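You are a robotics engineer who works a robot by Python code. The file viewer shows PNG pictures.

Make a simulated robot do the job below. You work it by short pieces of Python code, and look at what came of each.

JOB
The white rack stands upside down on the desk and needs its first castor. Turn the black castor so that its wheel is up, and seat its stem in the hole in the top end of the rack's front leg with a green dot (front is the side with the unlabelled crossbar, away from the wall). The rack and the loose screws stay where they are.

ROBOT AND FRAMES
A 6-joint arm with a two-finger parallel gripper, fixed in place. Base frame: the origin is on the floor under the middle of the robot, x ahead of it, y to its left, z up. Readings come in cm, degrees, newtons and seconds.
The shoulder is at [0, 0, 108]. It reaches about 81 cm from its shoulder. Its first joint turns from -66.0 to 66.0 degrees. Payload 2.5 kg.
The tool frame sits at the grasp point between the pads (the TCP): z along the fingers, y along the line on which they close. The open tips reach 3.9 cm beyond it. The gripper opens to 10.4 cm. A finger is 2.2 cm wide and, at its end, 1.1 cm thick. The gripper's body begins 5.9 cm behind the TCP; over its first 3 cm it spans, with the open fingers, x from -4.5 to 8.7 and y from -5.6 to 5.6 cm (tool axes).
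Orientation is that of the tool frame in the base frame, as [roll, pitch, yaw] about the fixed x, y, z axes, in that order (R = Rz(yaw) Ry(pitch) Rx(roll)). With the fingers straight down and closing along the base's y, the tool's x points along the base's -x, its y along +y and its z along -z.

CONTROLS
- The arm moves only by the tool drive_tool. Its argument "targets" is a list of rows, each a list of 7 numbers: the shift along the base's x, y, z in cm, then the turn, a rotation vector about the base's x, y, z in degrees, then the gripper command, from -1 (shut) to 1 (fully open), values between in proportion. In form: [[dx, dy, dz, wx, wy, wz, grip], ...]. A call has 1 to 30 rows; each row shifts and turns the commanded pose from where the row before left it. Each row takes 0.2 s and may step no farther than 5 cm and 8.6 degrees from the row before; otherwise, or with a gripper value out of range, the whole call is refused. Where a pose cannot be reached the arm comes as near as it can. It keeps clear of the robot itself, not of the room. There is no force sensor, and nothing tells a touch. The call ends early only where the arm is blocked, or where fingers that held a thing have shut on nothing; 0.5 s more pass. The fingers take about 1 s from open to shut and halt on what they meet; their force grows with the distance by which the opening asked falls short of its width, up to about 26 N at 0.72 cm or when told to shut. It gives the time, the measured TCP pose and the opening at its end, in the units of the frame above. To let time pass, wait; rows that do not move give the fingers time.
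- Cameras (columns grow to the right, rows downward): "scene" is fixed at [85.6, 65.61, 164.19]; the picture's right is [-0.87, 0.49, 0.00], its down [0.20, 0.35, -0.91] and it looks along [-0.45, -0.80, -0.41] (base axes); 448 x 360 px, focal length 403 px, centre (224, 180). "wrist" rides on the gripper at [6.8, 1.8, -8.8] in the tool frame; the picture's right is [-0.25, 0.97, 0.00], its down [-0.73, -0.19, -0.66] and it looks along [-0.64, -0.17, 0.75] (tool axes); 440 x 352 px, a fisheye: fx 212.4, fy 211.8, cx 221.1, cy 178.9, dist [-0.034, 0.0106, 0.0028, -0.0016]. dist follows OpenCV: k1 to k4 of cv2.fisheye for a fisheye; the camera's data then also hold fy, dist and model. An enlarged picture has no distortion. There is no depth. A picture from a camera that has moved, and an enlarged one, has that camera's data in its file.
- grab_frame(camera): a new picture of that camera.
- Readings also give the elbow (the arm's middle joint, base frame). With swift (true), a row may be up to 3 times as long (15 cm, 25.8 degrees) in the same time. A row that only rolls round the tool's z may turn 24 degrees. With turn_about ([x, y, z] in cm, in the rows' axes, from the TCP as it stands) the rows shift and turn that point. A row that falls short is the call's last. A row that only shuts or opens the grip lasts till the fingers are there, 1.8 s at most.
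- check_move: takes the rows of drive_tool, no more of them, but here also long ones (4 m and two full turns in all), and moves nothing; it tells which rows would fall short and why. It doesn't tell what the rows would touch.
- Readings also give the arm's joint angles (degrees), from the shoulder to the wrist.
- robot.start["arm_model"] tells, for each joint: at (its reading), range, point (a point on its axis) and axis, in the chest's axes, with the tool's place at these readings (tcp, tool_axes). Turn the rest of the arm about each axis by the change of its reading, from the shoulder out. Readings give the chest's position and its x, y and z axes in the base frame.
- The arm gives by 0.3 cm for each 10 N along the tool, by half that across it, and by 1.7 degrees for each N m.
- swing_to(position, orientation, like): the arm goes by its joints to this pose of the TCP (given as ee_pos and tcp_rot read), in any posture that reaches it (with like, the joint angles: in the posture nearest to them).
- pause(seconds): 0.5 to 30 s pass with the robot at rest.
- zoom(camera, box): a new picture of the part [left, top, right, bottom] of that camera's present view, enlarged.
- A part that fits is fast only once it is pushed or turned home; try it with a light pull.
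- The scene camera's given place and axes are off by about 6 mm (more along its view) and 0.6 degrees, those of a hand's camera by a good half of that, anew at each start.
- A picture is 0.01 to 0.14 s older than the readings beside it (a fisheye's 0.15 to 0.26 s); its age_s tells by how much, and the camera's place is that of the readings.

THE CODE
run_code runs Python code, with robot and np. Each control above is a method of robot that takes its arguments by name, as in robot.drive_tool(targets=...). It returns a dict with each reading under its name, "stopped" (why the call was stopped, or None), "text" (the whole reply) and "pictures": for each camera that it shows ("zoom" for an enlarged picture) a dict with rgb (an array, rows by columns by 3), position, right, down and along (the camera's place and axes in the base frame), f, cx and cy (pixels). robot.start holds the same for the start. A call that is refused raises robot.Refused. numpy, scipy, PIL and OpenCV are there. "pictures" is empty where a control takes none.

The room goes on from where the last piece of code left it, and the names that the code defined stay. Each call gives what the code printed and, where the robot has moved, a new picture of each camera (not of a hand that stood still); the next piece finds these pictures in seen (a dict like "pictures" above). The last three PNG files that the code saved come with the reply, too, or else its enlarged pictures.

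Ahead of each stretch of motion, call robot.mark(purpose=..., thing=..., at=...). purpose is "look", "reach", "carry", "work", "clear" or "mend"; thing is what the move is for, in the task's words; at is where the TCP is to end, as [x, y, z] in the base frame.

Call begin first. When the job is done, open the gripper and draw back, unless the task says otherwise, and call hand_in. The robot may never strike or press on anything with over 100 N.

Request:
begin()

```text
The code runs in /workdir/runs/start0.
time: 0.0
ee_pos: [24.05, -2.75, 128.33]
tcp_rot: [179.9, -0.1, -180.0]
width: 10.41
joint angles: [6.6, -7.6, 0.0, 86.2, -44.8, 126.6, -51.5]
elbow: [-1.56, 0.2, 141.03]
chest position: [0.01, -0.08, 107.94]
chest axes: [[1.0, 0.0, 0.0], [0.0, 1.0, 0.0], [0.0, 0.0, 1.0]]
at 0 s; pictures: scene, wrist
```

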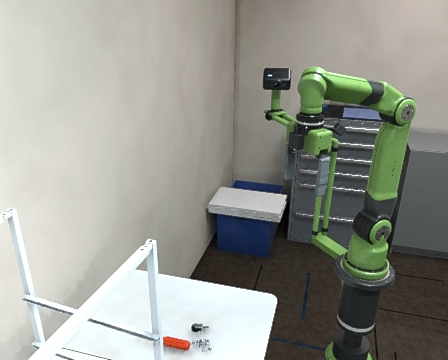

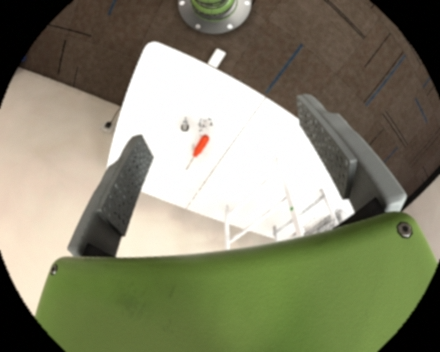

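```python
import numpy as np, cv2
from PIL import Image
print(robot.start.keys())
print(robot.start['arm_model'])
print(robot.start['text'])
for k,v in robot.start['pictures'].items():
    print(k,{a:b for a,b in v.items() if a!='rgb'})
z1=robot.zoom(camera='scene',box=[0,180,224,360])
z2=robot.zoom(camera='scene',box=[160,300,235,360])
z3=robot.zoom(camera='wrist',box=[200,160,360,288])
print(z1['text'])
```

```text
dict_keys(['stopped', 'text', 'time', 'ee_pos', 'tcp_rot', 'width', 'joint angles', 'elbow', 'chest position', 'chest axes', 'pictures', 'arm_model'])
{'at': [6.65, -7.62, 0.0, 86.24, -44.78, 126.6, -51.46], 'range': [[-64.0, 64.0], [-84.0, 118.0], [0.0, 0.0], [2.0, 147.0], [-164.0, 164.0], [-164.0, 164.0], [-172.0, 172.0]], 'point': [[0.0, 0.0, -11.5], [0.0, 0.0, 0.0], [-1.3, 0.15, 9.81], [-1.65, 0.19, 33.07], [6.23, -0.73, 37.46], [24.1, -2.81, 41.08], [24.11, -2.8, 34.68]], 'axis': [[0.0, 0.0, -1.0], [0.1158, 0.9933, 0.0], [0.0, 0.0, 0.0], [0.1158, 0.9933, 0.0], [0.9738, -0.1135, 0.1972], [0.6777, 0.5398, -0.4994], [0.0005, 0.0009, -1.0]], 'slides': [False, False, False, False, False, False, False], 'tcp': [24.11, -2.79, 20.23], 'tool_axes': [[-1.0, 0.0003, -0.0005], [0.0003, 1.0, 0.0009], [0.0005, 0.0009, -1.0]]}
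time: 0.0
ee_pos: [24.05, -2.75, 128.33]
tcp_rot: [179.9, -0.1, -180.0]
width: 10.41
joint angles: [6.6, -7.6, 0.0, 86.2, -44.8, 126.6, -51.5]
elbow: [-1.56, 0.2, 141.03]
chest position: [0.01, -0.08, 107.94]
chest axes: [[1.0, 0.0, 0.0], [0.0, 1.0, 0.0], [0.0, 0.0, 1.0]]
scene {'position': array([ 85.6 ,  65.61, 164.19]), 'right': array([-0.8729,  0.488 ,  0.    ]), 'down': array([ 0.1977,  0.3536, -0.9143]), 'along': array([-0.4461, -0.798 , -0.4051]), 'f': 403.2, 'cx': 224.0, 'cy': 180.0, 'age_s': 0.09}
wrist {'position': array([ 17.25,  -1.05, 136.96]), 'right': array([0.2532, 0.9674, 0.    ]), 'down': array([ 0.7289, -0.1908,  0.6576]), 'along': array([ 0.6361, -0.1666, -0.7534]), 'f': 212.4, 'cx': 221.1, 'cy': 178.9, 'fy': 211.8, 'dist': array([-0.034 ,  0.0106,  0.0028, -0.0016]), 'model': 'fisheye', 'age_s': 0.198}
2.00 times; it has an f, cx and cy of its own
at 0 s; pictures: 002_zoom.png, 003_zoom.png, 004_zoom.png
```

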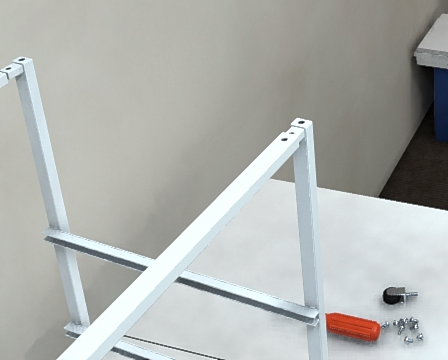

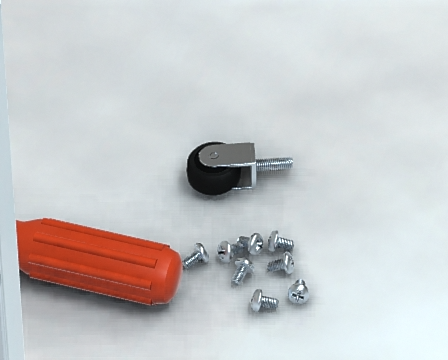

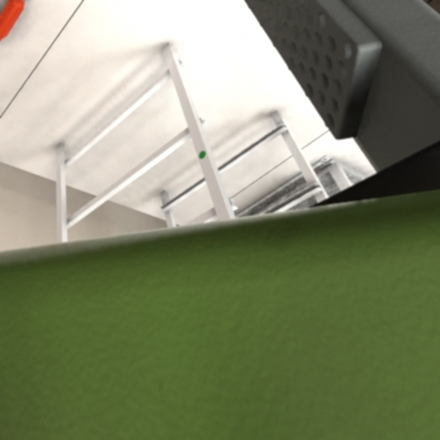

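```python
za=robot.zoom(camera='scene',box=[115,220,190,280])
zb=robot.zoom(camera='wrist',box=[160,100,230,170])
zc=robot.zoom(camera='wrist',box=[255,170,325,240])
for z in (z2,za,zb,zc):
    print(z['text'],{a:b for a,b in z['pictures']['zoom'].items() if a!='rgb'})
```

```text
5.97 times; it has an f, cx and cy of its own {'position': array([ 85.6 ,  65.61, 164.19]), 'right': array([-0.8729,  0.488 ,  0.    ]), 'down': array([ 0.1977,  0.3536, -0.9143]), 'along': array([-0.4461, -0.798 , -0.4051]), 'f': 2408.6, 'cx': 382.3, 'cy': -715.2, 'age_s': 0.09}
5.97 times; it has an f, cx and cy of its own {'position': array([ 85.6 ,  65.61, 164.19]), 'right': array([-0.8729,  0.488 ,  0.    ]), 'down': array([ 0.1977,  0.3536, -0.9143]), 'along': array([-0.4461, -0.798 , -0.4051]), 'f': 2408.6, 'cx': 651.1, 'cy': -238.1, 'age_s': 0.09}
5.69 times; it has an f, cx and cy of its own {'position': array([ 17.25,  -1.05, 136.96]), 'right': array([0.2532, 0.9674, 0.    ]), 'down': array([ 0.7289, -0.1908,  0.6576]), 'along': array([ 0.6361, -0.1666, -0.7534]), 'f': 1208.6, 'cx': 382.6, 'cy': 490.3, 'age_s': 0.198}
5.24 times; it has an f, cx and cy of its own {'position': array([ 17.25,  -1.05, 136.96]), 'right': array([0.2532, 0.9674, 0.    ]), 'down': array([ 0.7289, -0.1908,  0.6576]), 'along': array([ 0.6361, -0.1666, -0.7534]), 'f': 1113.2, 'cx': -180.0, 'cy': 63.0, 'age_s': 0.198}
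at 0 s; pictures: 005_zoom.png, 006_zoom.png, 007_zoom.png
```

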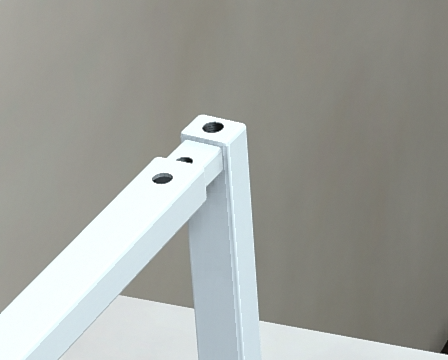

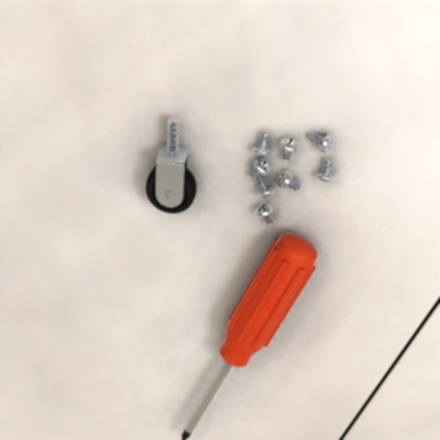

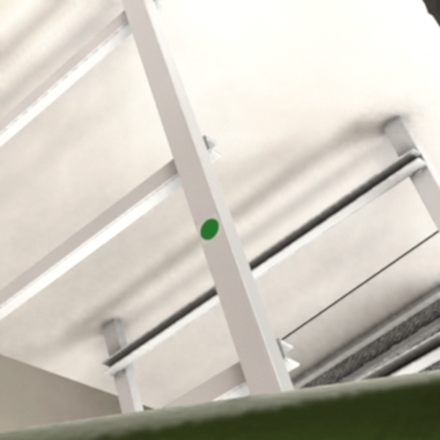

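```python
from scipy.spatial.transform import Rotation as Rot
np.set_printoptions(precision=3,suppress=True)
def ray(p,u,v):
    if p.get('model')=='fisheye':
        K=np.array([[p['f'],0,p['cx']],[0,p['fy'],p['cy']],[0,0,1.]])
        x,y=cv2.fisheye.undistortPoints(np.array([[[u,v]]],float),K,np.array(p['dist']))[0,0]
    else:
        x=(u-p['cx'])/p['f'];y=(v-p['cy'])/p.get('fy',p['f'])
    d=x*p['right']+y*p['down']+p['along']
    return np.array(p['position']),d/np.linalg.norm(d)
def proj(p,X):
    d=np.array(X,float)-p['position'];c=np.array([d@p['right'],d@p['down'],d@p['along']])
    if p.get('model')=='fisheye':
        r=np.hypot(c[0],c[1]);th=np.arctan2(r,c[2]);k=p['dist']
        td=th*(1+k[0]*th**2+k[1]*th**4+k[2]*th**6+k[3]*th**8)
        return np.array([p['f']*td*c[0]/r+p['cx'],p['fy']*td*c[1]/r+p['cy']])
    return np.array([p['f']*c[0]/c[2]+p['cx'],p['f']*c[1]/c[2]+p['cy']])
def tri(*rs):
    A=np.zeros((3,3));b=np.zeros(3)
    for o,d in rs:
        M=np.eye(3)-np.outer(d,d);A+=M;b+=M@o
    X=np.linalg.solve(A,b)
    return X,[round(float(np.linalg.norm(np.cross(X-o,d))),2) for o,d in rs]
def onz(r,z):
    o,d=r;return o+d*(z-o[2])/d[2]
P=lambda z:z['pictures']['zoom']
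print('axle',tri(ray(P(z2),214,155),ray(P(zb),169,194)))
print('stem tip',tri(ray(P(z2),293,163),ray(P(zb),174,119)))
print('stem base',tri(ray(P(z2),256,165),ray(P(zb),172,154)))
print('screw',tri(ray(P(z2),299,292),ray(P(zb),320,140)))
print('handle end',tri(ray(P(z2),180,277),ray(P(zb),299,237)))
S0=robot.start['pictures']['scene'];W0=robot.start['pictures']['wrist']
print({a:b for a,b in P(z3).items() if a!='rgb'})
r=ray(P(za),213,127)
for z in range(100,135,3):
    X=onz(r,z);print(X,proj(W0,X),proj(P(z3),X))
Image.fromarray(W0['rgb']).resize((1320,1056),Image.BICUBIC).save('w0.png')
Image.fromarray(S0['rgb']).resize((1344,1080),Image.BICUBIC).save('s0.png')
```

```text
axle (array([ 46.467, -21.736,  72.653]), [0.28, 0.28])
stem tip (array([ 42.671, -20.124,  71.657]), [0.33, 0.33])
stem base (array([ 44.51 , -20.892,  71.799]), [0.25, 0.25])
screw (array([ 46.153, -12.585,  71.376]), [0.41, 0.41])
handle end (array([ 51.263, -15.364,  72.428]), [0.37, 0.37])
{'position': array([ 17.25,  -1.05, 136.96]), 'right': array([0.253, 0.967, 0.   ]), 'down': array([ 0.729, -0.191,  0.658]), 'along': array([ 0.636, -0.167, -0.753]), 'f': 439.2, 'cx': 48.6, 'cy': 89.2, 'age_s': 0.198}
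[ 55.215 -32.756 100.   ] [147.212 211.848] [-112.884  161.412]
[ 56.635 -28.159 103.   ] [161.278 221.286] [-80.821 181.158]
[ 58.055 -23.561 106.   ] [177.031 231.418] [-46.191 202.486]
[ 59.475 -18.964 109.   ] [194.476 242.123] [ -8.673 225.592]
[ 60.895 -14.367 112.   ] [213.492 253.198] [ 32.109 250.708]
[ 62.316  -9.77  115.   ] [233.805 264.369] [ 76.602 278.11 ]
[ 63.736  -5.172 118.   ] [254.989 275.311] [125.336 308.124]
[ 65.156  -0.575 121.   ] [276.514 285.703] [178.948 341.142]
[ 66.576   4.022 124.   ] [297.82  295.278] [238.209 377.638]
[ 67.996   8.619 127.   ] [318.408 303.864] [304.061 418.194]
[ 69.416  13.217 130.   ] [337.899 311.387] [377.668 463.527]
[ 70.836  17.814 133.   ] [356.053 317.864] [460.486 514.532]
at 0 s; pictures: w0.png, s0.png
```

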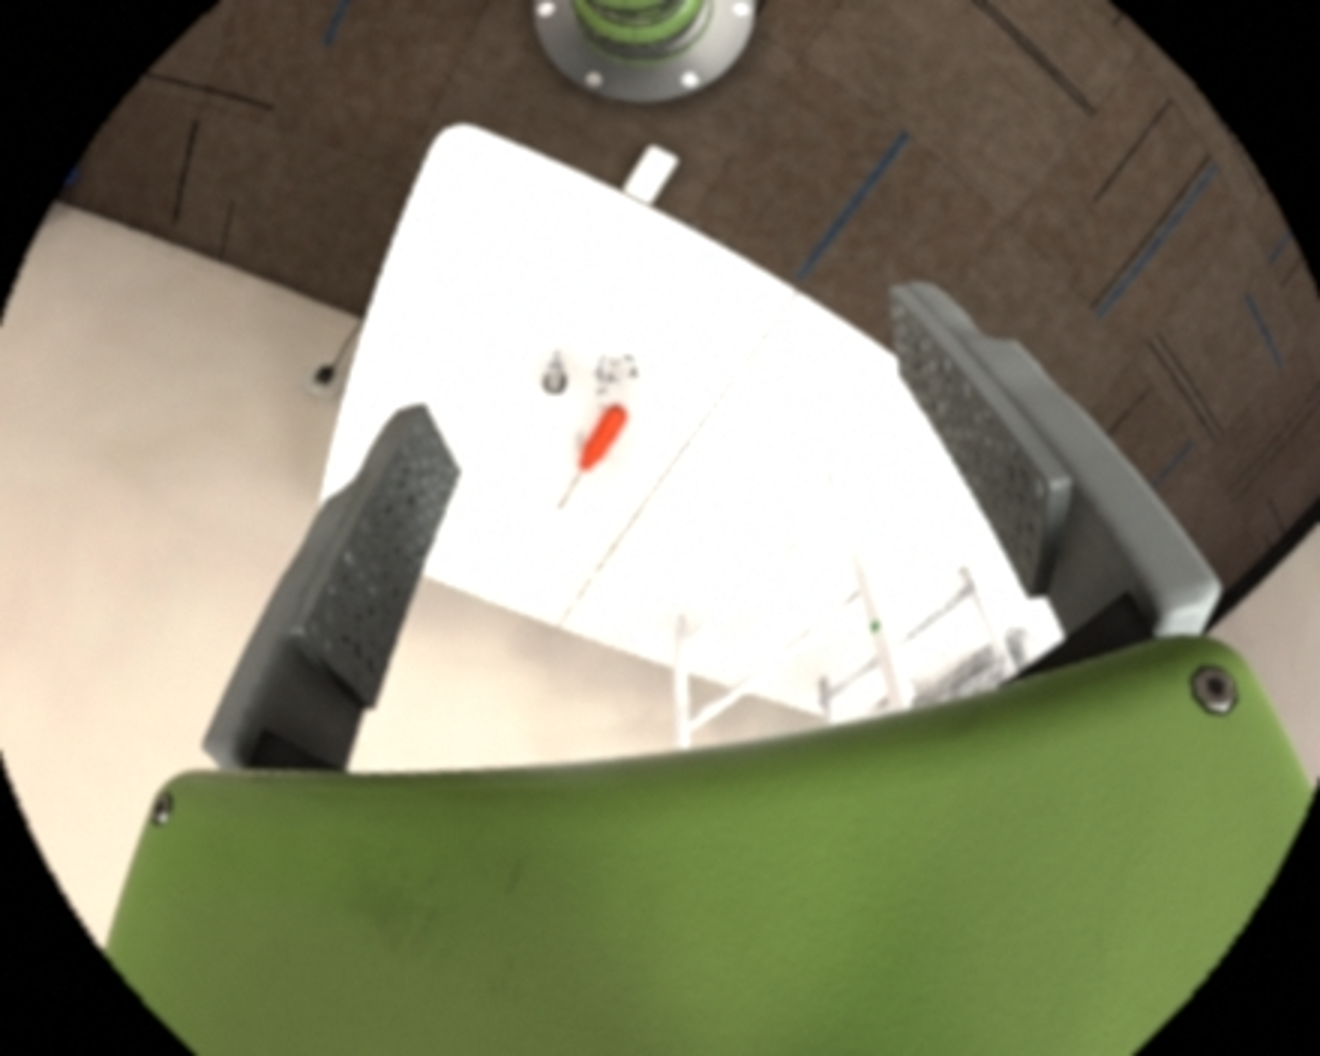

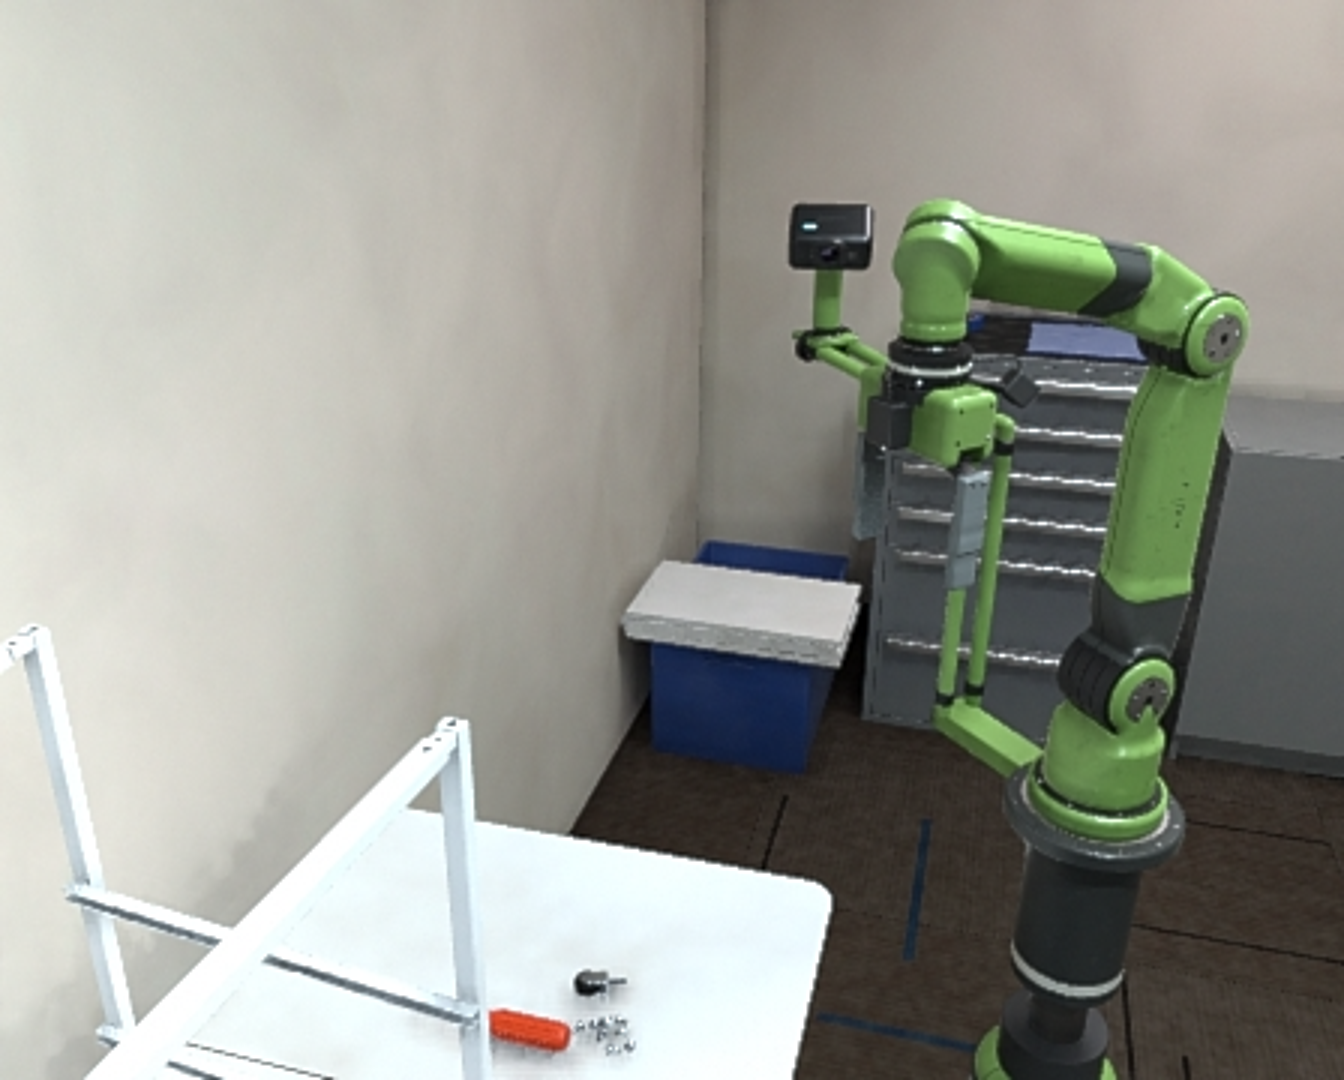

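```python
print('foot',onz(ray(P(z3),168,44),70.6), 'rear foot',onz(ray(P(z3),61,146),70.6),'other front',onz(ray(P(z3),276,113),70.6),'other rear',onz(ray(P(z3),165,192),70.6))
# plane through wrist cam containing the leg
o,d1=ray(P(zc),141,5);_,d2=ray(P(zc),270,388)
n=np.cross(d1,d2);n/=np.linalg.norm(n);print(n)
so,sd=ray(P(za),213,127)
t=(o-so)@n/(sd@n);print('top',so+t*sd,t)
zd=robot.zoom(camera='scene',box=[250,55,400,175])
ze=robot.zoom(camera='scene',box=[0,190,75,250])
zf=robot.zoom(camera='wrist',box=[170,110,200,140])
print({a:b for a,b in P(zf).items() if a!='rgb'})
```

```text
foot [68.161  8.328 70.6  ] rear foot [ 90.477 -17.33   70.6  ] other front [91.832 28.9   70.6  ] other rear [113.977   3.946  70.6  ]
[ 0.17  -0.985 -0.008]
top [ 67.726   7.746 126.43 ] 71.3695842521894
{'position': array([ 17.25,  -1.05, 136.96]), 'right': array([0.253, 0.967, 0.   ]), 'down': array([ 0.729, -0.191,  0.658]), 'along': array([ 0.636, -0.167, -0.753]), 'f': 1641.4, 'cx': 513.0, 'cy': 657.3, 'age_s': 0.198}
at 0 s; pictures: 008_zoom.png, 009_zoom.png, 010_zoom.png
```

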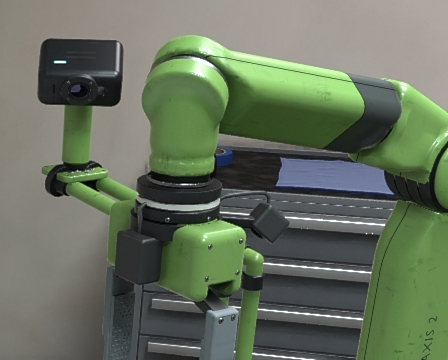

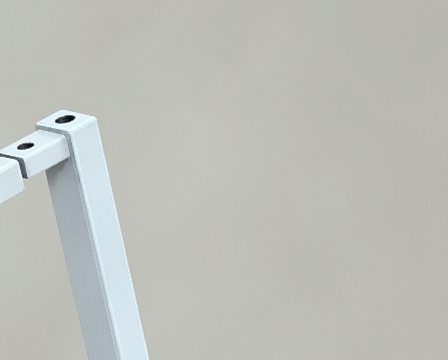

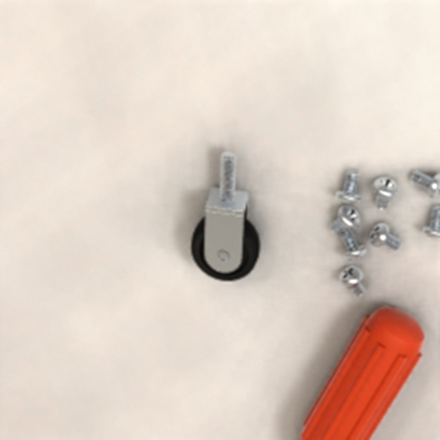

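```python
from scipy.optimize import least_squares
AM=robot.start['arm_model'];CH=np.array(robot.start['chest position'])
q0=np.array(AM['at']);RNG=np.array(AM['range'])
def fk(q):
    R=np.eye(3);t=np.zeros(3)
    for i in range(7):
        a=np.array(AM['axis'][i]);
        if np.linalg.norm(a)<.5: continue
        a=a/np.linalg.norm(a);p=np.array(AM['point'][i])
        Ri=Rot.from_rotvec(a*np.radians(q[i]-q0[i])).as_matrix()
        t=t+R@(p-Ri@p);R=R@Ri
    return R@np.array(AM['tcp'])+t+CH, R@np.array(AM['tool_axes']).T
IDX=[0,1,3,4,5,6]
def ik(p,R,qs):
    def f(x):
        q=np.zeros(7);q[IDX]=x;pp,RR=fk(q)
        return np.r_[pp-p,30*Rot.from_matrix(RR@R.T).as_rotvec()]
    s=least_squares(f,np.array(qs,float)[IDX]);q=np.zeros(7);q[IDX]=s.x
    return q,np.linalg.norm(s.fun)
def frame(x,z):
    z=np.array(z,float);z/=np.linalg.norm(z);x=np.array(x,float);x=x-z*(x@z);x/=np.linalg.norm(x)
    return np.c_[x,np.cross(z,x),z]
def Rof(r): return Rot.from_euler('xyz',r['tcp_rot'],degrees=True).as_matrix()
def track(p0,R0,p1,R1,qs,n=20,rv=None,show=4):
    if rv is None: rv=Rot.from_matrix(R1@R0.T).as_rotvec()
    q=qs
    for i in range(1,n+1):
        s=i/n;q,e=ik(p0+(p1-p0)*s,Rot.from_rotvec(rv*s).as_matrix()@R0,q)
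        if i%show==0: print('  ',round(s,2),q.round(0),round(e,2))
    return q
p0=np.array(robot.start['ee_pos']);R0=Rof(robot.start)
a=onz(ray(P(zf),227,200),71.7);b=onz(ray(P(zf),228,153),71.7);sd_=(b-a)/np.linalg.norm(b-a);print(a,b,sd_)
pg=np.array([46.4,-21.7,74.8])
for name,sg in (('A',1),('B',-1)):
    Rg=frame(sg*sd_,[0,0,-1])
    rv=Rot.from_matrix(Rg@R0.T).as_rotvec();print(name,np.degrees(rv))
    qg=track(p0,R0,pg,Rg,q0,show=10)
    for yaw in (-25,6,41):
        z=np.array([np.cos(np.radians(yaw)),np.sin(np.radians(yaw)),0])
        Rf=frame([0,0,-sg],z);pf=np.array([67.7,7.8,132.5])-3*z
        print(' yaw',yaw);track(pg,Rg,pf,Rf,qg,n=40,show=5)
```

```text
[ 44.348 -20.699  71.7  ] [ 42.399 -19.898  71.7  ] [-0.925  0.38   0.   ]
A [ -0.118  -0.079 -22.332]
   0.5 [ 19.  22.   0. 108. -16.  59. -24.] 0.0
   1.0 [ 25.  73.   0.  69. -12.  44. -14.] 0.0
 yaw -25
   0.12 [20. 59.  0. 85. -9. 29. -3.] 0.0
   0.25 [ 14.  48.   0.  94. -19.  19.  17.] 0.0
   0.38 [  7.  39.   0.  99. -48.  16.  52.] 0.0
   0.5 [  0.  33.   0.  99. -75.  21.  81.] 0.0
   0.62 [ -6.  29.   0.  95. -90.  30.  91.] 0.0
   0.75 [-12.  29.   0.  87. -98.  39.  93.] 0.0
   0.88 [ -17.   32.    0.   75. -105.   48.   90.] 0.0
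   1.0 [ -21.   38.    0.   58. -110.   54.   83.] 0.0
 yaw 6
   0.12 [ 21.  59.   0.  85.  -1.  30. -15.] 0.0
   0.25 [ 18.  48.   0.  94.  12.  19. -21.] 0.0
   0.38 [ 13.  39.   0. 100.  30.  11. -33.] 0.0
   0.5 [  9.  31.   0. 101.  65.   6. -64.] 0.0
   0.62 [   4.   27.    0.  100.  131.    5. -130.] 0.0
   0.75 [   0.   24.    0.   95.  167.    9. -167.] 0.0
   0.88 [  -4.   24.    0.   88.  178.   13. -182.] 0.0
   1.0 [  -7.   27.    0.   76.  180.   16. -188.] 0.0
 yaw 41
   0.12 [ 23.  60.   0.  83.   6.  33. -27.] 0.0
   0.25 [ 21.  50.   0.  90.  27.  29. -49.] 0.0
   0.38 [ 20.  42.   0.  94.  47.  30. -70.] 0.0
   0.5 [ 18.  36.   0.  94.  60.  35. -87.] 0.0
   0.62 [ 16.  32.   0.  90.  69.  41. -99.] 0.0
   0.75 [  14.   32.    0.   84.   74.   47. -107.] 0.0
   0.88 [  11.   34.    0.   73.   77.   53. -111.] 0.0
   1.0 [   9.   40.    0.   54.   78.   58. -111.] 0.0
B [  0.11   -0.165 157.668]
   0.5 [  19.   22.    0.  108.  -16.   59. -114.] 0.0
   1.0 [  25.   73.    0.   69.  -12.   44. -194.] 0.0
 yaw -25
   0.12 [  20.   59.    0.   85.   -9.   29. -183.] 0.0
   0.25 [  14.   48.    0.   94.  -19.   19. -163.] 0.0
   0.38 [   7.   39.    0.   99.  -48.   16. -127.] 0.0
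   0.5 [  0.  33.   0.  99. -75.  21. -99.] 0.0
   0.62 [ -6.  29.   0.  95. -90.  30. -88.] 0.0
   0.75 [-12.  29.   0.  87. -98.  39. -87.] 0.0
   0.88 [ -17.   32.    0.   75. -105.   48.  -90.] 0.0
   1.0 [ -21.   38.    0.   58. -110.   54.  -97.] 0.0
 yaw 6
   0.12 [  21.   59.    0.   85.   -1.   30. -195.] 0.0
   0.25 [  18.   48.    0.   94.   12.   19. -201.] 0.0
   0.38 [  13.   39.    0.  100.   30.   11. -214.] 0.0
   0.5 [   9.   31.    0.  101.   65.    6. -244.] 0.0
   0.62 [   5.   27.    0.  100.  132.    5. -310.] 0.0
   0.75 [   0.   24.    0.   95.  167.    9. -347.] 0.0
   0.88 [  -4.   24.    0.   88.  178.   13. -362.] 0.0
   1.0 [  -7.   27.    0.   76.  180.   16. -368.] 0.0
 yaw 41
   0.12 [  23.   60.    0.   83.    6.   33. -207.] 0.0
   0.25 [  21.   50.    0.   90.   27.   29. -229.] 0.0
   0.38 [  20.   42.    0.   94.   47.   30. -250.] 0.0
   0.5 [  18.   36.    0.   94.   60.   35. -267.] 0.0
   0.62 [  16.   32.    0.   90.   69.   41. -279.] 0.0
   0.75 [  14.   32.    0.   84.   74.   47. -287.] 0.0
   0.88 [  11.   34.    0.   73.   77.   53. -291.] 0.0
   1.0 [   9.   40.    0.   54.   78.   58. -291.] 0.0
at 0 s; pictures: none, as the robot has not moved
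```

```python
def show(p,name,pts=(),s=2,grid=False):
    im=cv2.resize(np.ascontiguousarray(p['rgb']),None,fx=s,fy=s,interpolation=cv2.INTER_CUBIC)
    for X in pts:
        u=(proj(p,X)+0.5)*s-0.5
        cv2.drawMarker(im,(int(round(u[0])),int(round(u[1]))),(255,0,0),cv2.MARKER_CROSS,9,1)
    Image.fromarray(im).save(name)
fL0=robot.zoom(camera='wrist',box=[65,125,205,265]);fR0=robot.zoom(camera='wrist',box=[275,85,405,215])
def tips(r):
    R=Rof(r);p=np.array(r['ee_pos']);w=r['width']/2
    return [p+R@np.array([x,y,z]) for x in(-1.1,1.1) for y in(-w,w) for z in (3.9,0)]
show(P(fL0),'a.png',tips(robot.start));show(P(fR0),'b.png',tips(robot.start))
print(fL0.keys())
```

```text
dict_keys(['stopped', 'text', '2.22 times; it has an f, cx and cy of its own', 'pictures'])
at 0 s; pictures: a.png, b.png
```

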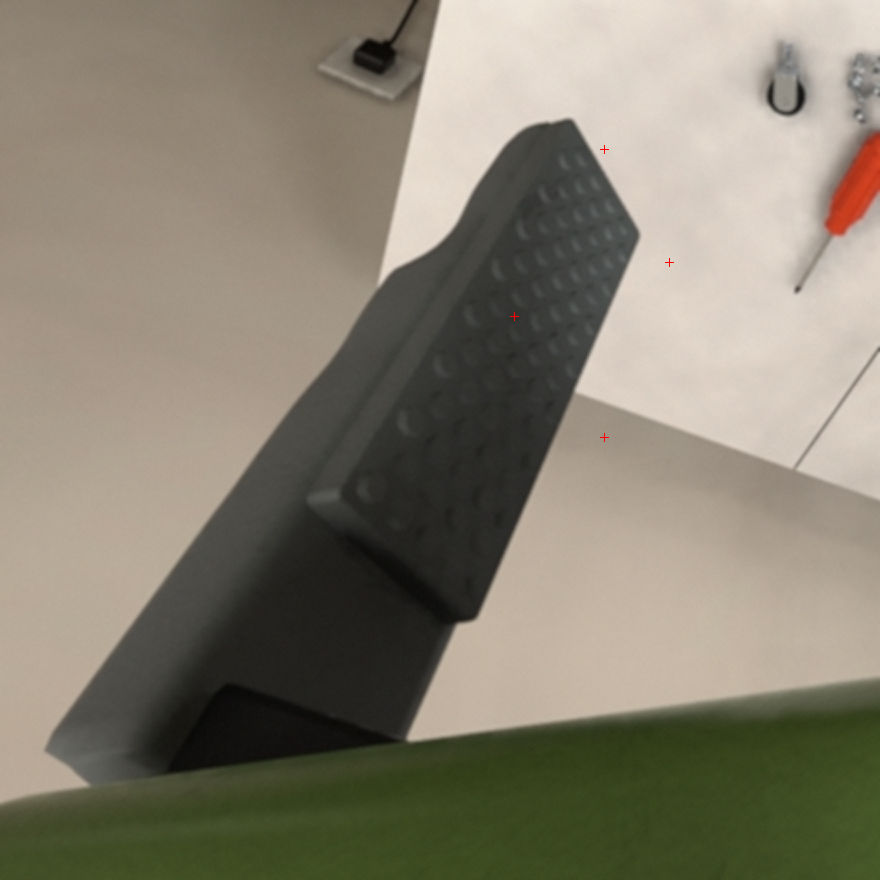

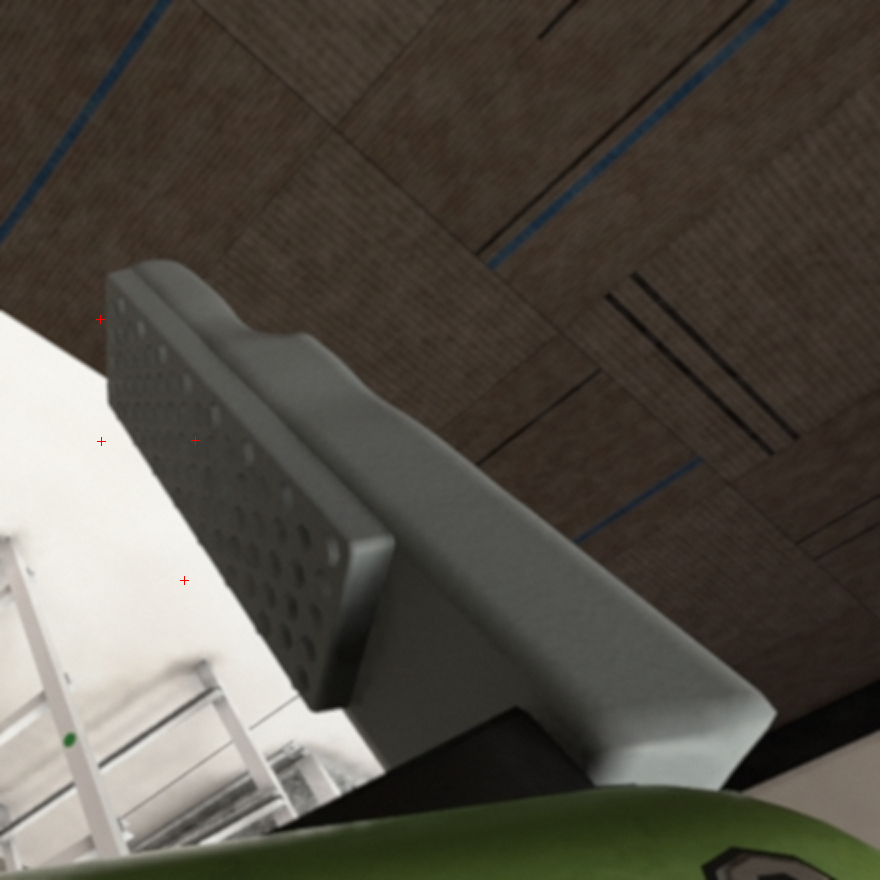

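```python
# nominal hand camera in tool frame
Rt=Rof(robot.start);pt=np.array(robot.start['ee_pos'])
Cn=Rt.T@(W0['position']-pt);An=Rt.T@np.c_[W0['right'],W0['down'],W0['along']]
print(Cn,An)
def cdir(p,u,v,s=1):
    u=(u+.5)/s-.5;v=(v+.5)/s-.5
    o,d=ray(p,u,v);return np.array([d@p['right'],d@p['down'],d@p['along']])
w=10.41/2
padobs=[(cdir(P(fL0),571,119,2),1,-w,1),(cdir(P(fL0),640,236,2),-1,-w,1),(cdir(P(fL0),341,492,2),1,-w,0),(cdir(P(fL0),474,620,2),-1,-w,0),
(cdir(P(fR0),106,274,2),1,w,1),(cdir(P(fR0),108,402,2),-1,w,1),(cdir(P(fR0),353,543,2),1,w,0),(cdir(P(fR0),313,712,2),-1,w,0)]
def padres(x):
    C=Cn+x[:3];A=Rot.from_rotvec(np.radians(x[3:6])).as_matrix()@An;r=[]
    for d,sx,y,tip in padobs:
        X=np.array([sx*x[6],y,3.87 if tip else x[7]]);e=A.T@(X-C);e/=np.linalg.norm(e);r+=list((e-d)/0.003)
    return np.r_[r,x[:3]/0.35,x[3:6]/0.35]
s=least_squares(padres,np.r_[np.zeros(6),1.05,-3.0]);print(s.x,s.fun)

cmd_p=np.array([24.08,-2.77,128.28]);cmd_R=Rof(robot.start);cmd_g=1.0
def plan(p1,R1,g1,n,via=None,rwin=(0,1),gwin=(0,1)):
    p1=np.array(p1,float);rv=Rot.from_matrix(R1@cmd_R.T).as_rotvec()
    sm=lambda t:(lambda t:t*t*(3-2*t))(np.clip(t,0,1))
    rows=[];pp=cmd_p;RR=cmd_R;path=[]
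    for i in range(1,n+1):
        t=i/n;s=sm(t)
        c=[cmd_p]+[np.array(v,float) for v in (via or [])]+[p1]
        while len(c)>1: c=[a*(1-s)+b*s for a,b in zip(c,c[1:])]
        p=c[0];R=Rot.from_rotvec(rv*sm((t-rwin[0])/(rwin[1]-rwin[0]))).as_matrix()@cmd_R
        g=cmd_g+(g1-cmd_g)*np.clip((t-gwin[0])/(gwin[1]-gwin[0]),0,1)
        rows.append([float(v) for v in np.r_[p-pp,np.degrees(Rot.from_matrix(R@RR.T).as_rotvec()),g]]);pp=p;RR=R;path.append((p,R))
    return rows,path
LOG=[]
def go(p1,R1=None,g1=None,n=10,**k):
    global cmd_p,cmd_R,cmd_g,last
    R1=cmd_R if R1 is None else R1;g1=cmd_g if g1 is None else g1
    rows,_=plan(p1,R1,g1,n,**k)
    last=robot.drive_tool(targets=rows)
    cmd_p=np.array(p1,float);cmd_R=R1;cmd_g=g1
    LOG.append((cmd_p,cmd_R,last))
    print(last['text']);print('err',np.array(last['ee_pos'])-cmd_p,np.degrees(Rot.from_matrix(Rof(last)@cmd_R.T).as_rotvec()))
    return last
G=lambda w:w/10.4*2-1
Rg=frame(sd_,[0,0,-1])
rows,_=plan([46.8,-21.9,82],Rg,G(5.2),18)
print(robot.check_move(targets=rows)['text'])
```

```text
[ 6.815  1.715 -8.615] [[-0.253 -0.728 -0.637]
 [ 0.967 -0.19  -0.168]
 [ 0.001 -0.659  0.752]]
[-0.844 -0.012  0.325 -0.218  0.029  0.322  1.051 -2.926] [ 0.016 -0.404 -0.097  0.055 -0.404 -0.033 -0.49   0.024 -0.34   0.614
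 -0.04   0.305  0.207  0.229  0.028 -0.138  0.454  0.193 -0.012  0.487
  0.08  -0.047 -0.43   0.102 -2.41  -0.036  0.927 -0.623  0.084  0.919]
every row is in reach
at 0 s; pictures: scene, wrist
```

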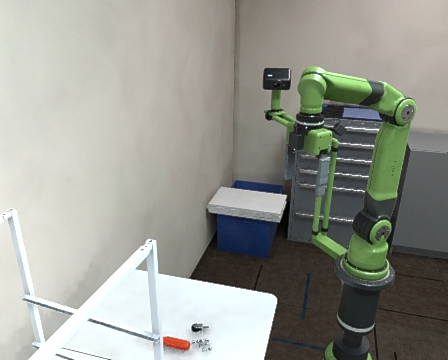

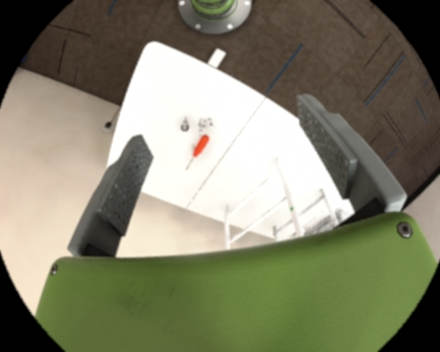

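```python
robot.mark(purpose='reach',thing='black castor',at=[46.7,-21.8,74.8])
r1=go([46.7,-21.8,80],Rg,G(5.2),19)
c1=robot.zoom(camera='wrist',box=[170,70,270,170])
f1=robot.zoom(camera='wrist',box=[120,90,320,250])
print({a:b for a,b in P(c1).items() if a!='rgb'})
s1=robot.zoom(camera='scene',box=[160,285,235,345])
show(P(c1),'a.png');show(P(f1),'b.png');show(P(s1),'c.png',tips(r1))
```

```text
time: 4.5
ee_pos: [46.67, -21.77, 79.78]
tcp_rot: [-179.9, 0.4, 157.8]
width: 5.13
joint angles: [25.0, 65.9, 0.0, 72.1, -12.7, 48.4, -15.4]
elbow: [28.2, -13.19, 119.25]
joints allow a turn about the tool's z of: [180.0, -150.0]
chest position: [0.01, -0.08, 107.94]
chest axes: [[1.0, 0.0, 0.0], [0.0, 1.0, 0.0], [0.0, 0.0, 1.0]]
err [-0.03  0.03 -0.22] [-0.244 -0.332  0.132]
{'position': array([ 40.94, -17.45,  88.62]), 'right': array([0.6, 0.8, 0. ]), 'down': array([ 0.6  , -0.45 ,  0.662]), 'along': array([ 0.53 , -0.397, -0.75 ]), 'f': 810.4, 'cx': 224.9, 'cy': 473.7, 'age_s': 0.168}
at 5 s; pictures: scene, wrist, a.png, b.png, c.png
```

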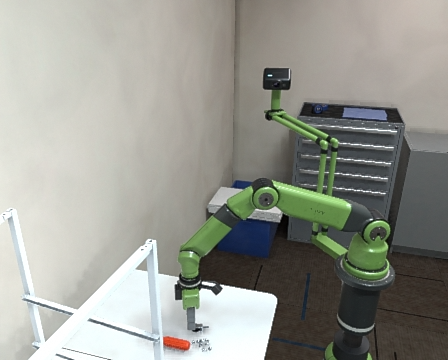

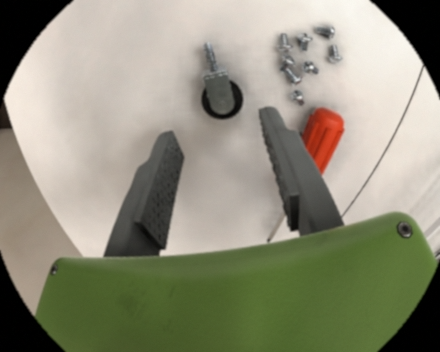

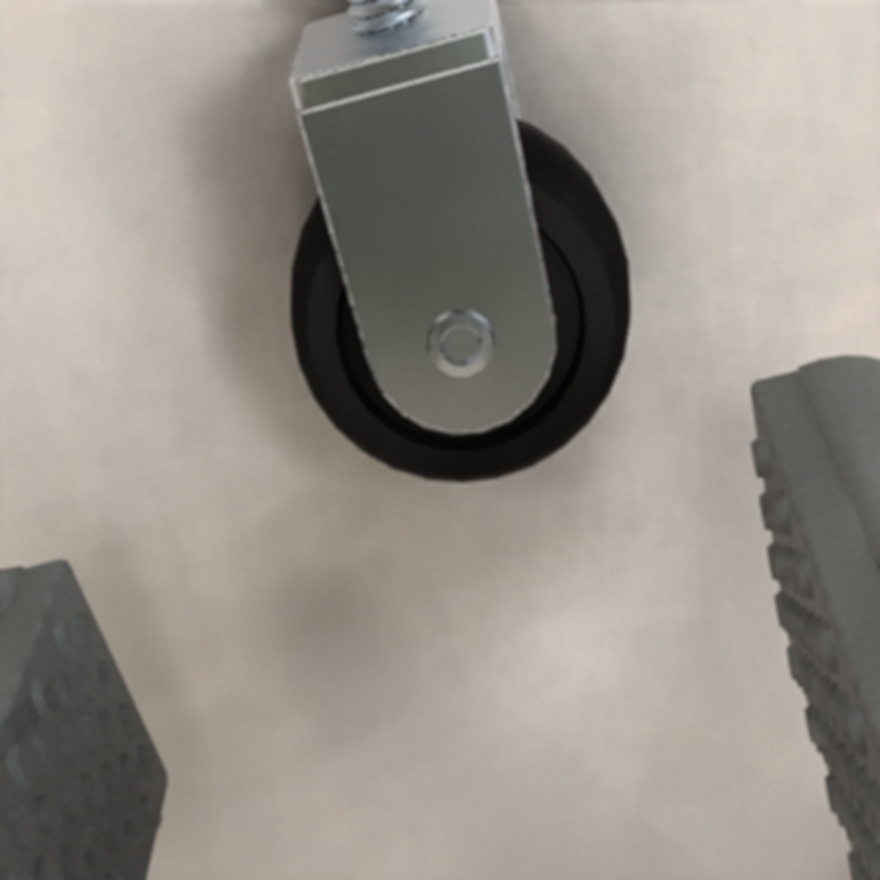

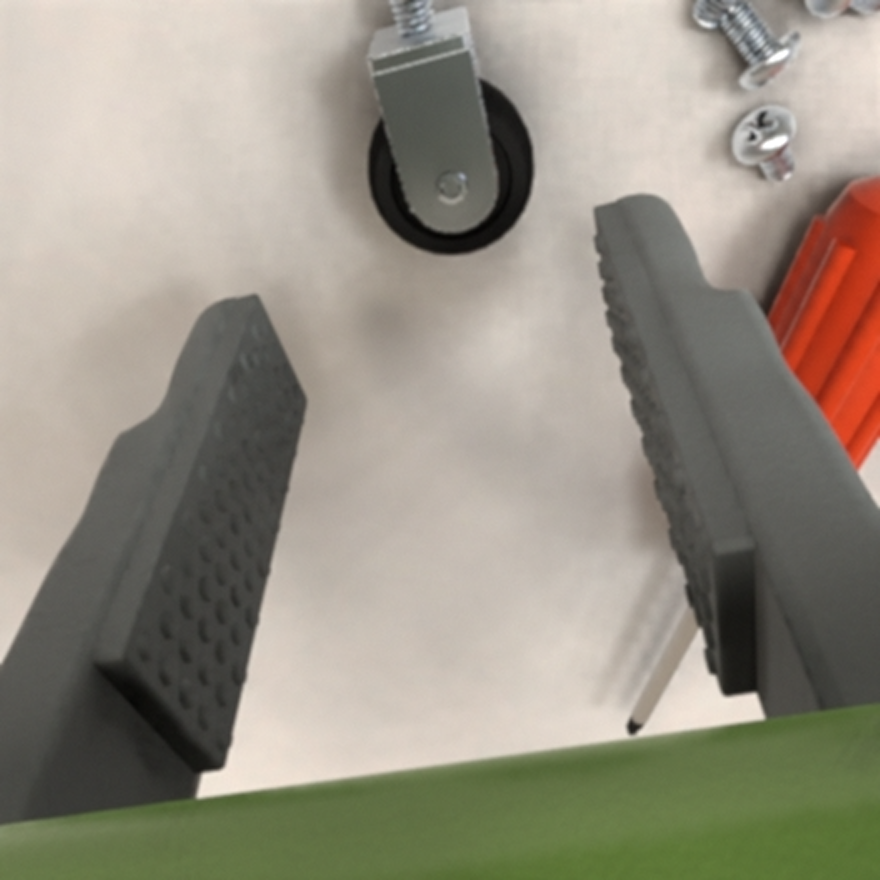

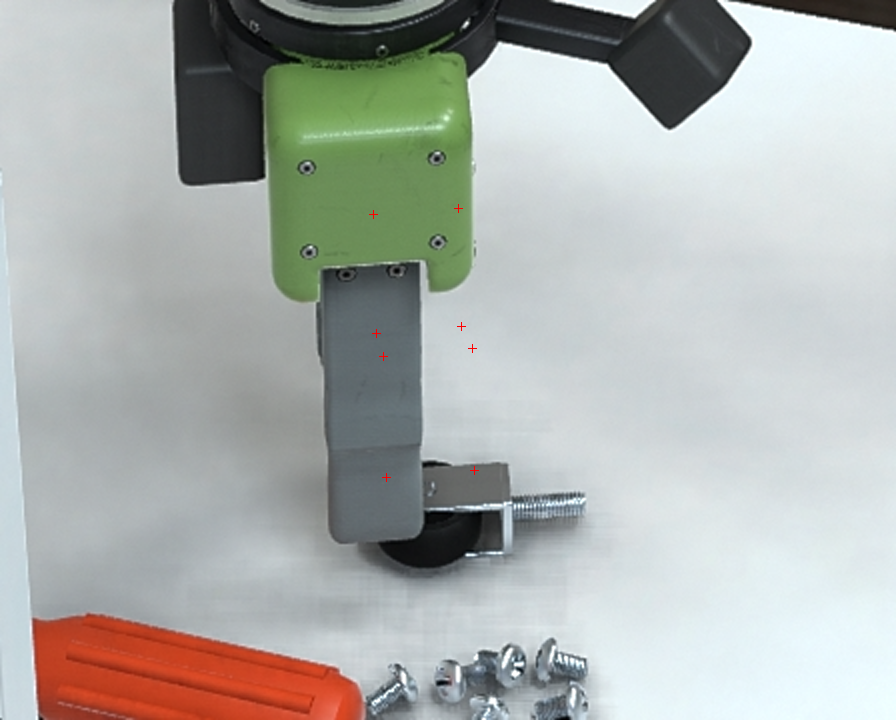

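```python
c2=robot.zoom(camera='wrist',box=[175,35,265,125])
c3=robot.zoom(camera='wrist',box=[262,18,352,112])
show(P(c2),'a.png');show(P(c3),'b.png');show(P(zd),'c.png',s=3)
for r,p in((robot.start,W0),(r1,P(c2))):
    R=Rof(r);print(R.T@(p['position']-r['ee_pos']),(R.T@np.c_[p['right'],p['down'],p['along']]).ravel(), fk(r['joint angles'])[0])
```

```text
[ 6.815  1.715 -8.615] [-0.253 -0.728 -0.637  0.967 -0.19  -0.168  0.001 -0.659  0.752] [ 24.138  -2.858 128.18 ]
[ 6.876  1.819 -8.891] [-0.253 -0.73  -0.635  0.968 -0.191 -0.166 -0.    -0.656  0.754] [ 46.67  -21.843  79.836]
at 5 s; pictures: a.png, b.png, c.png
```

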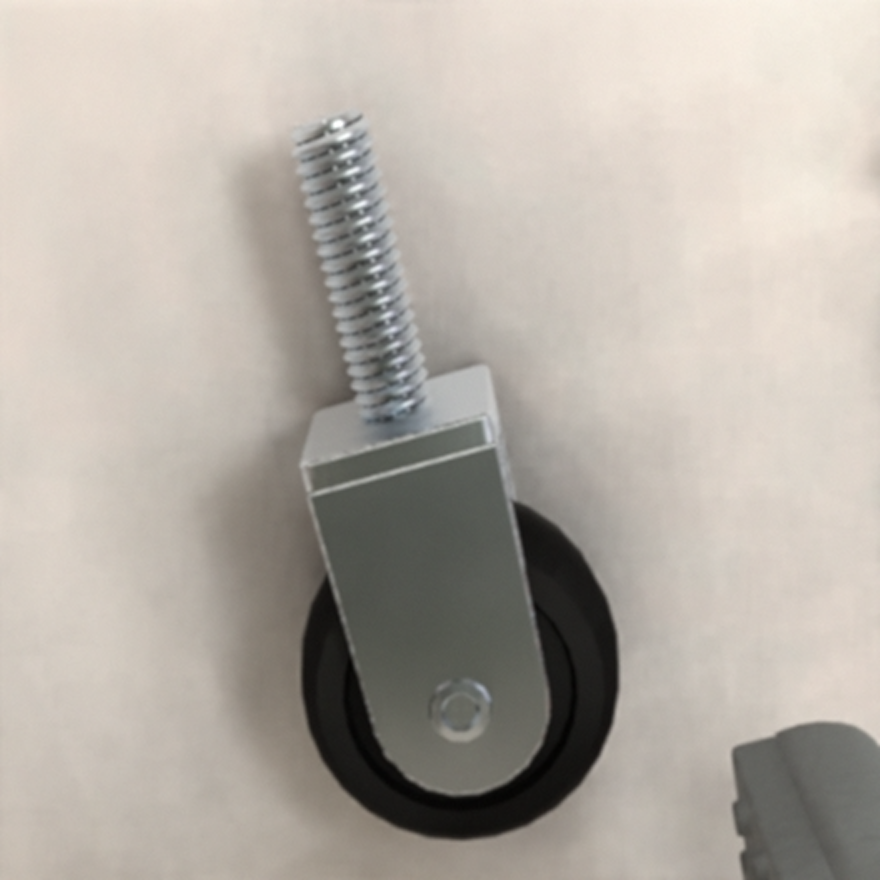

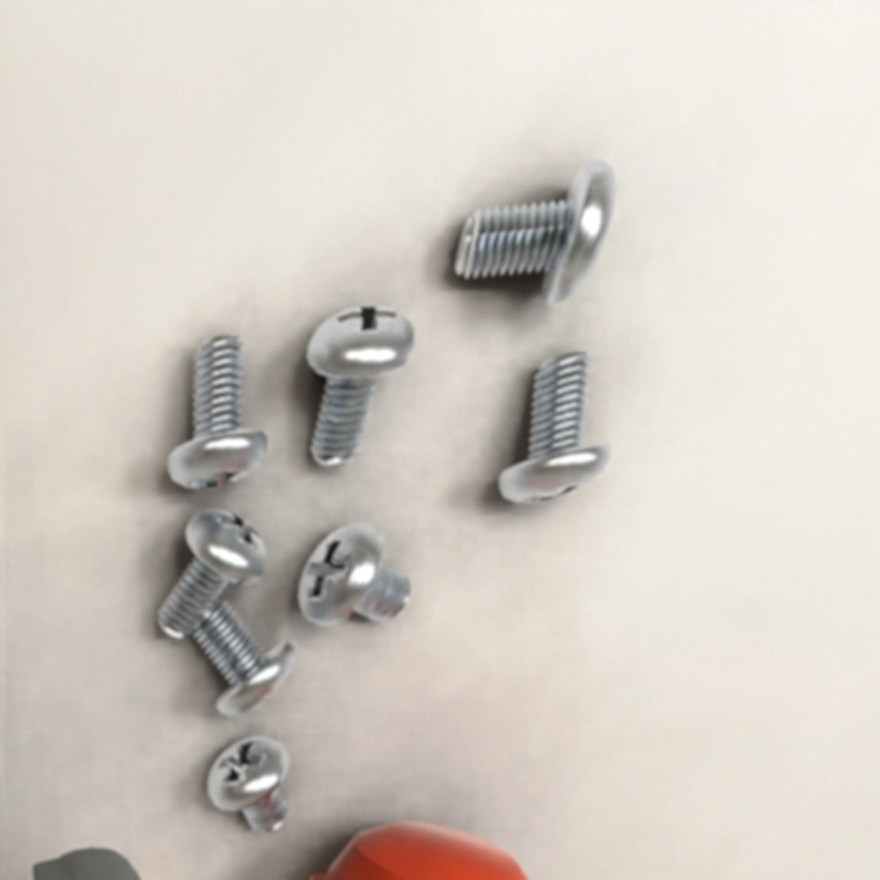

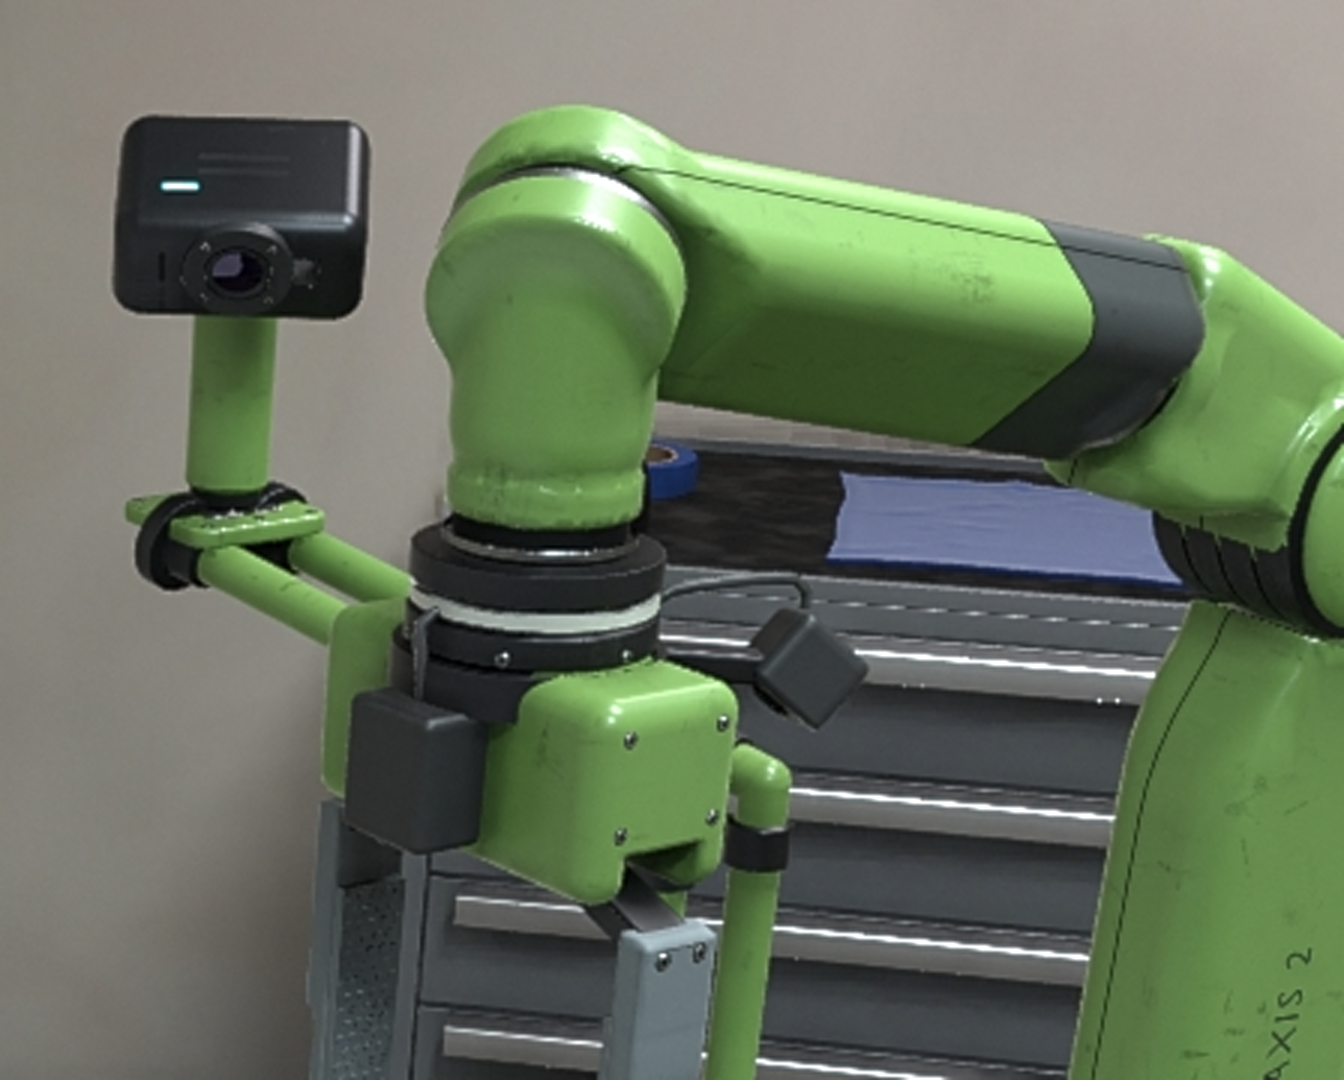

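```python
def crop(p,name,box,s=5,pts=()):
    l,t,r,b=box
    im=cv2.resize(np.ascontiguousarray(p['rgb'][t:b,l:r]),None,fx=s,fy=s,interpolation=cv2.INTER_CUBIC)
    for X in pts:
        u=(proj(p,X)-[l,t]+0.5)*s-0.5
        cv2.drawMarker(im,(int(round(u[0])),int(round(u[1]))),(255,0,0),cv2.MARKER_CROSS,7,1)
    Image.fromarray(im).save(name)
    q=dict(p);q['f']=p['f']*s;q['cx']=(p['cx']-l+.5)*s-.5;q['cy']=(p['cy']-t+.5)*s-.5;q['rgb']=im
    return q
k_zf=crop(P(zf),'a.png',(180,130,440,330),4)
k_z2=crop(P(z2),'b.png',(160,130,330,330),5)
```

```text
at 5 s; pictures: a.png, b.png
```

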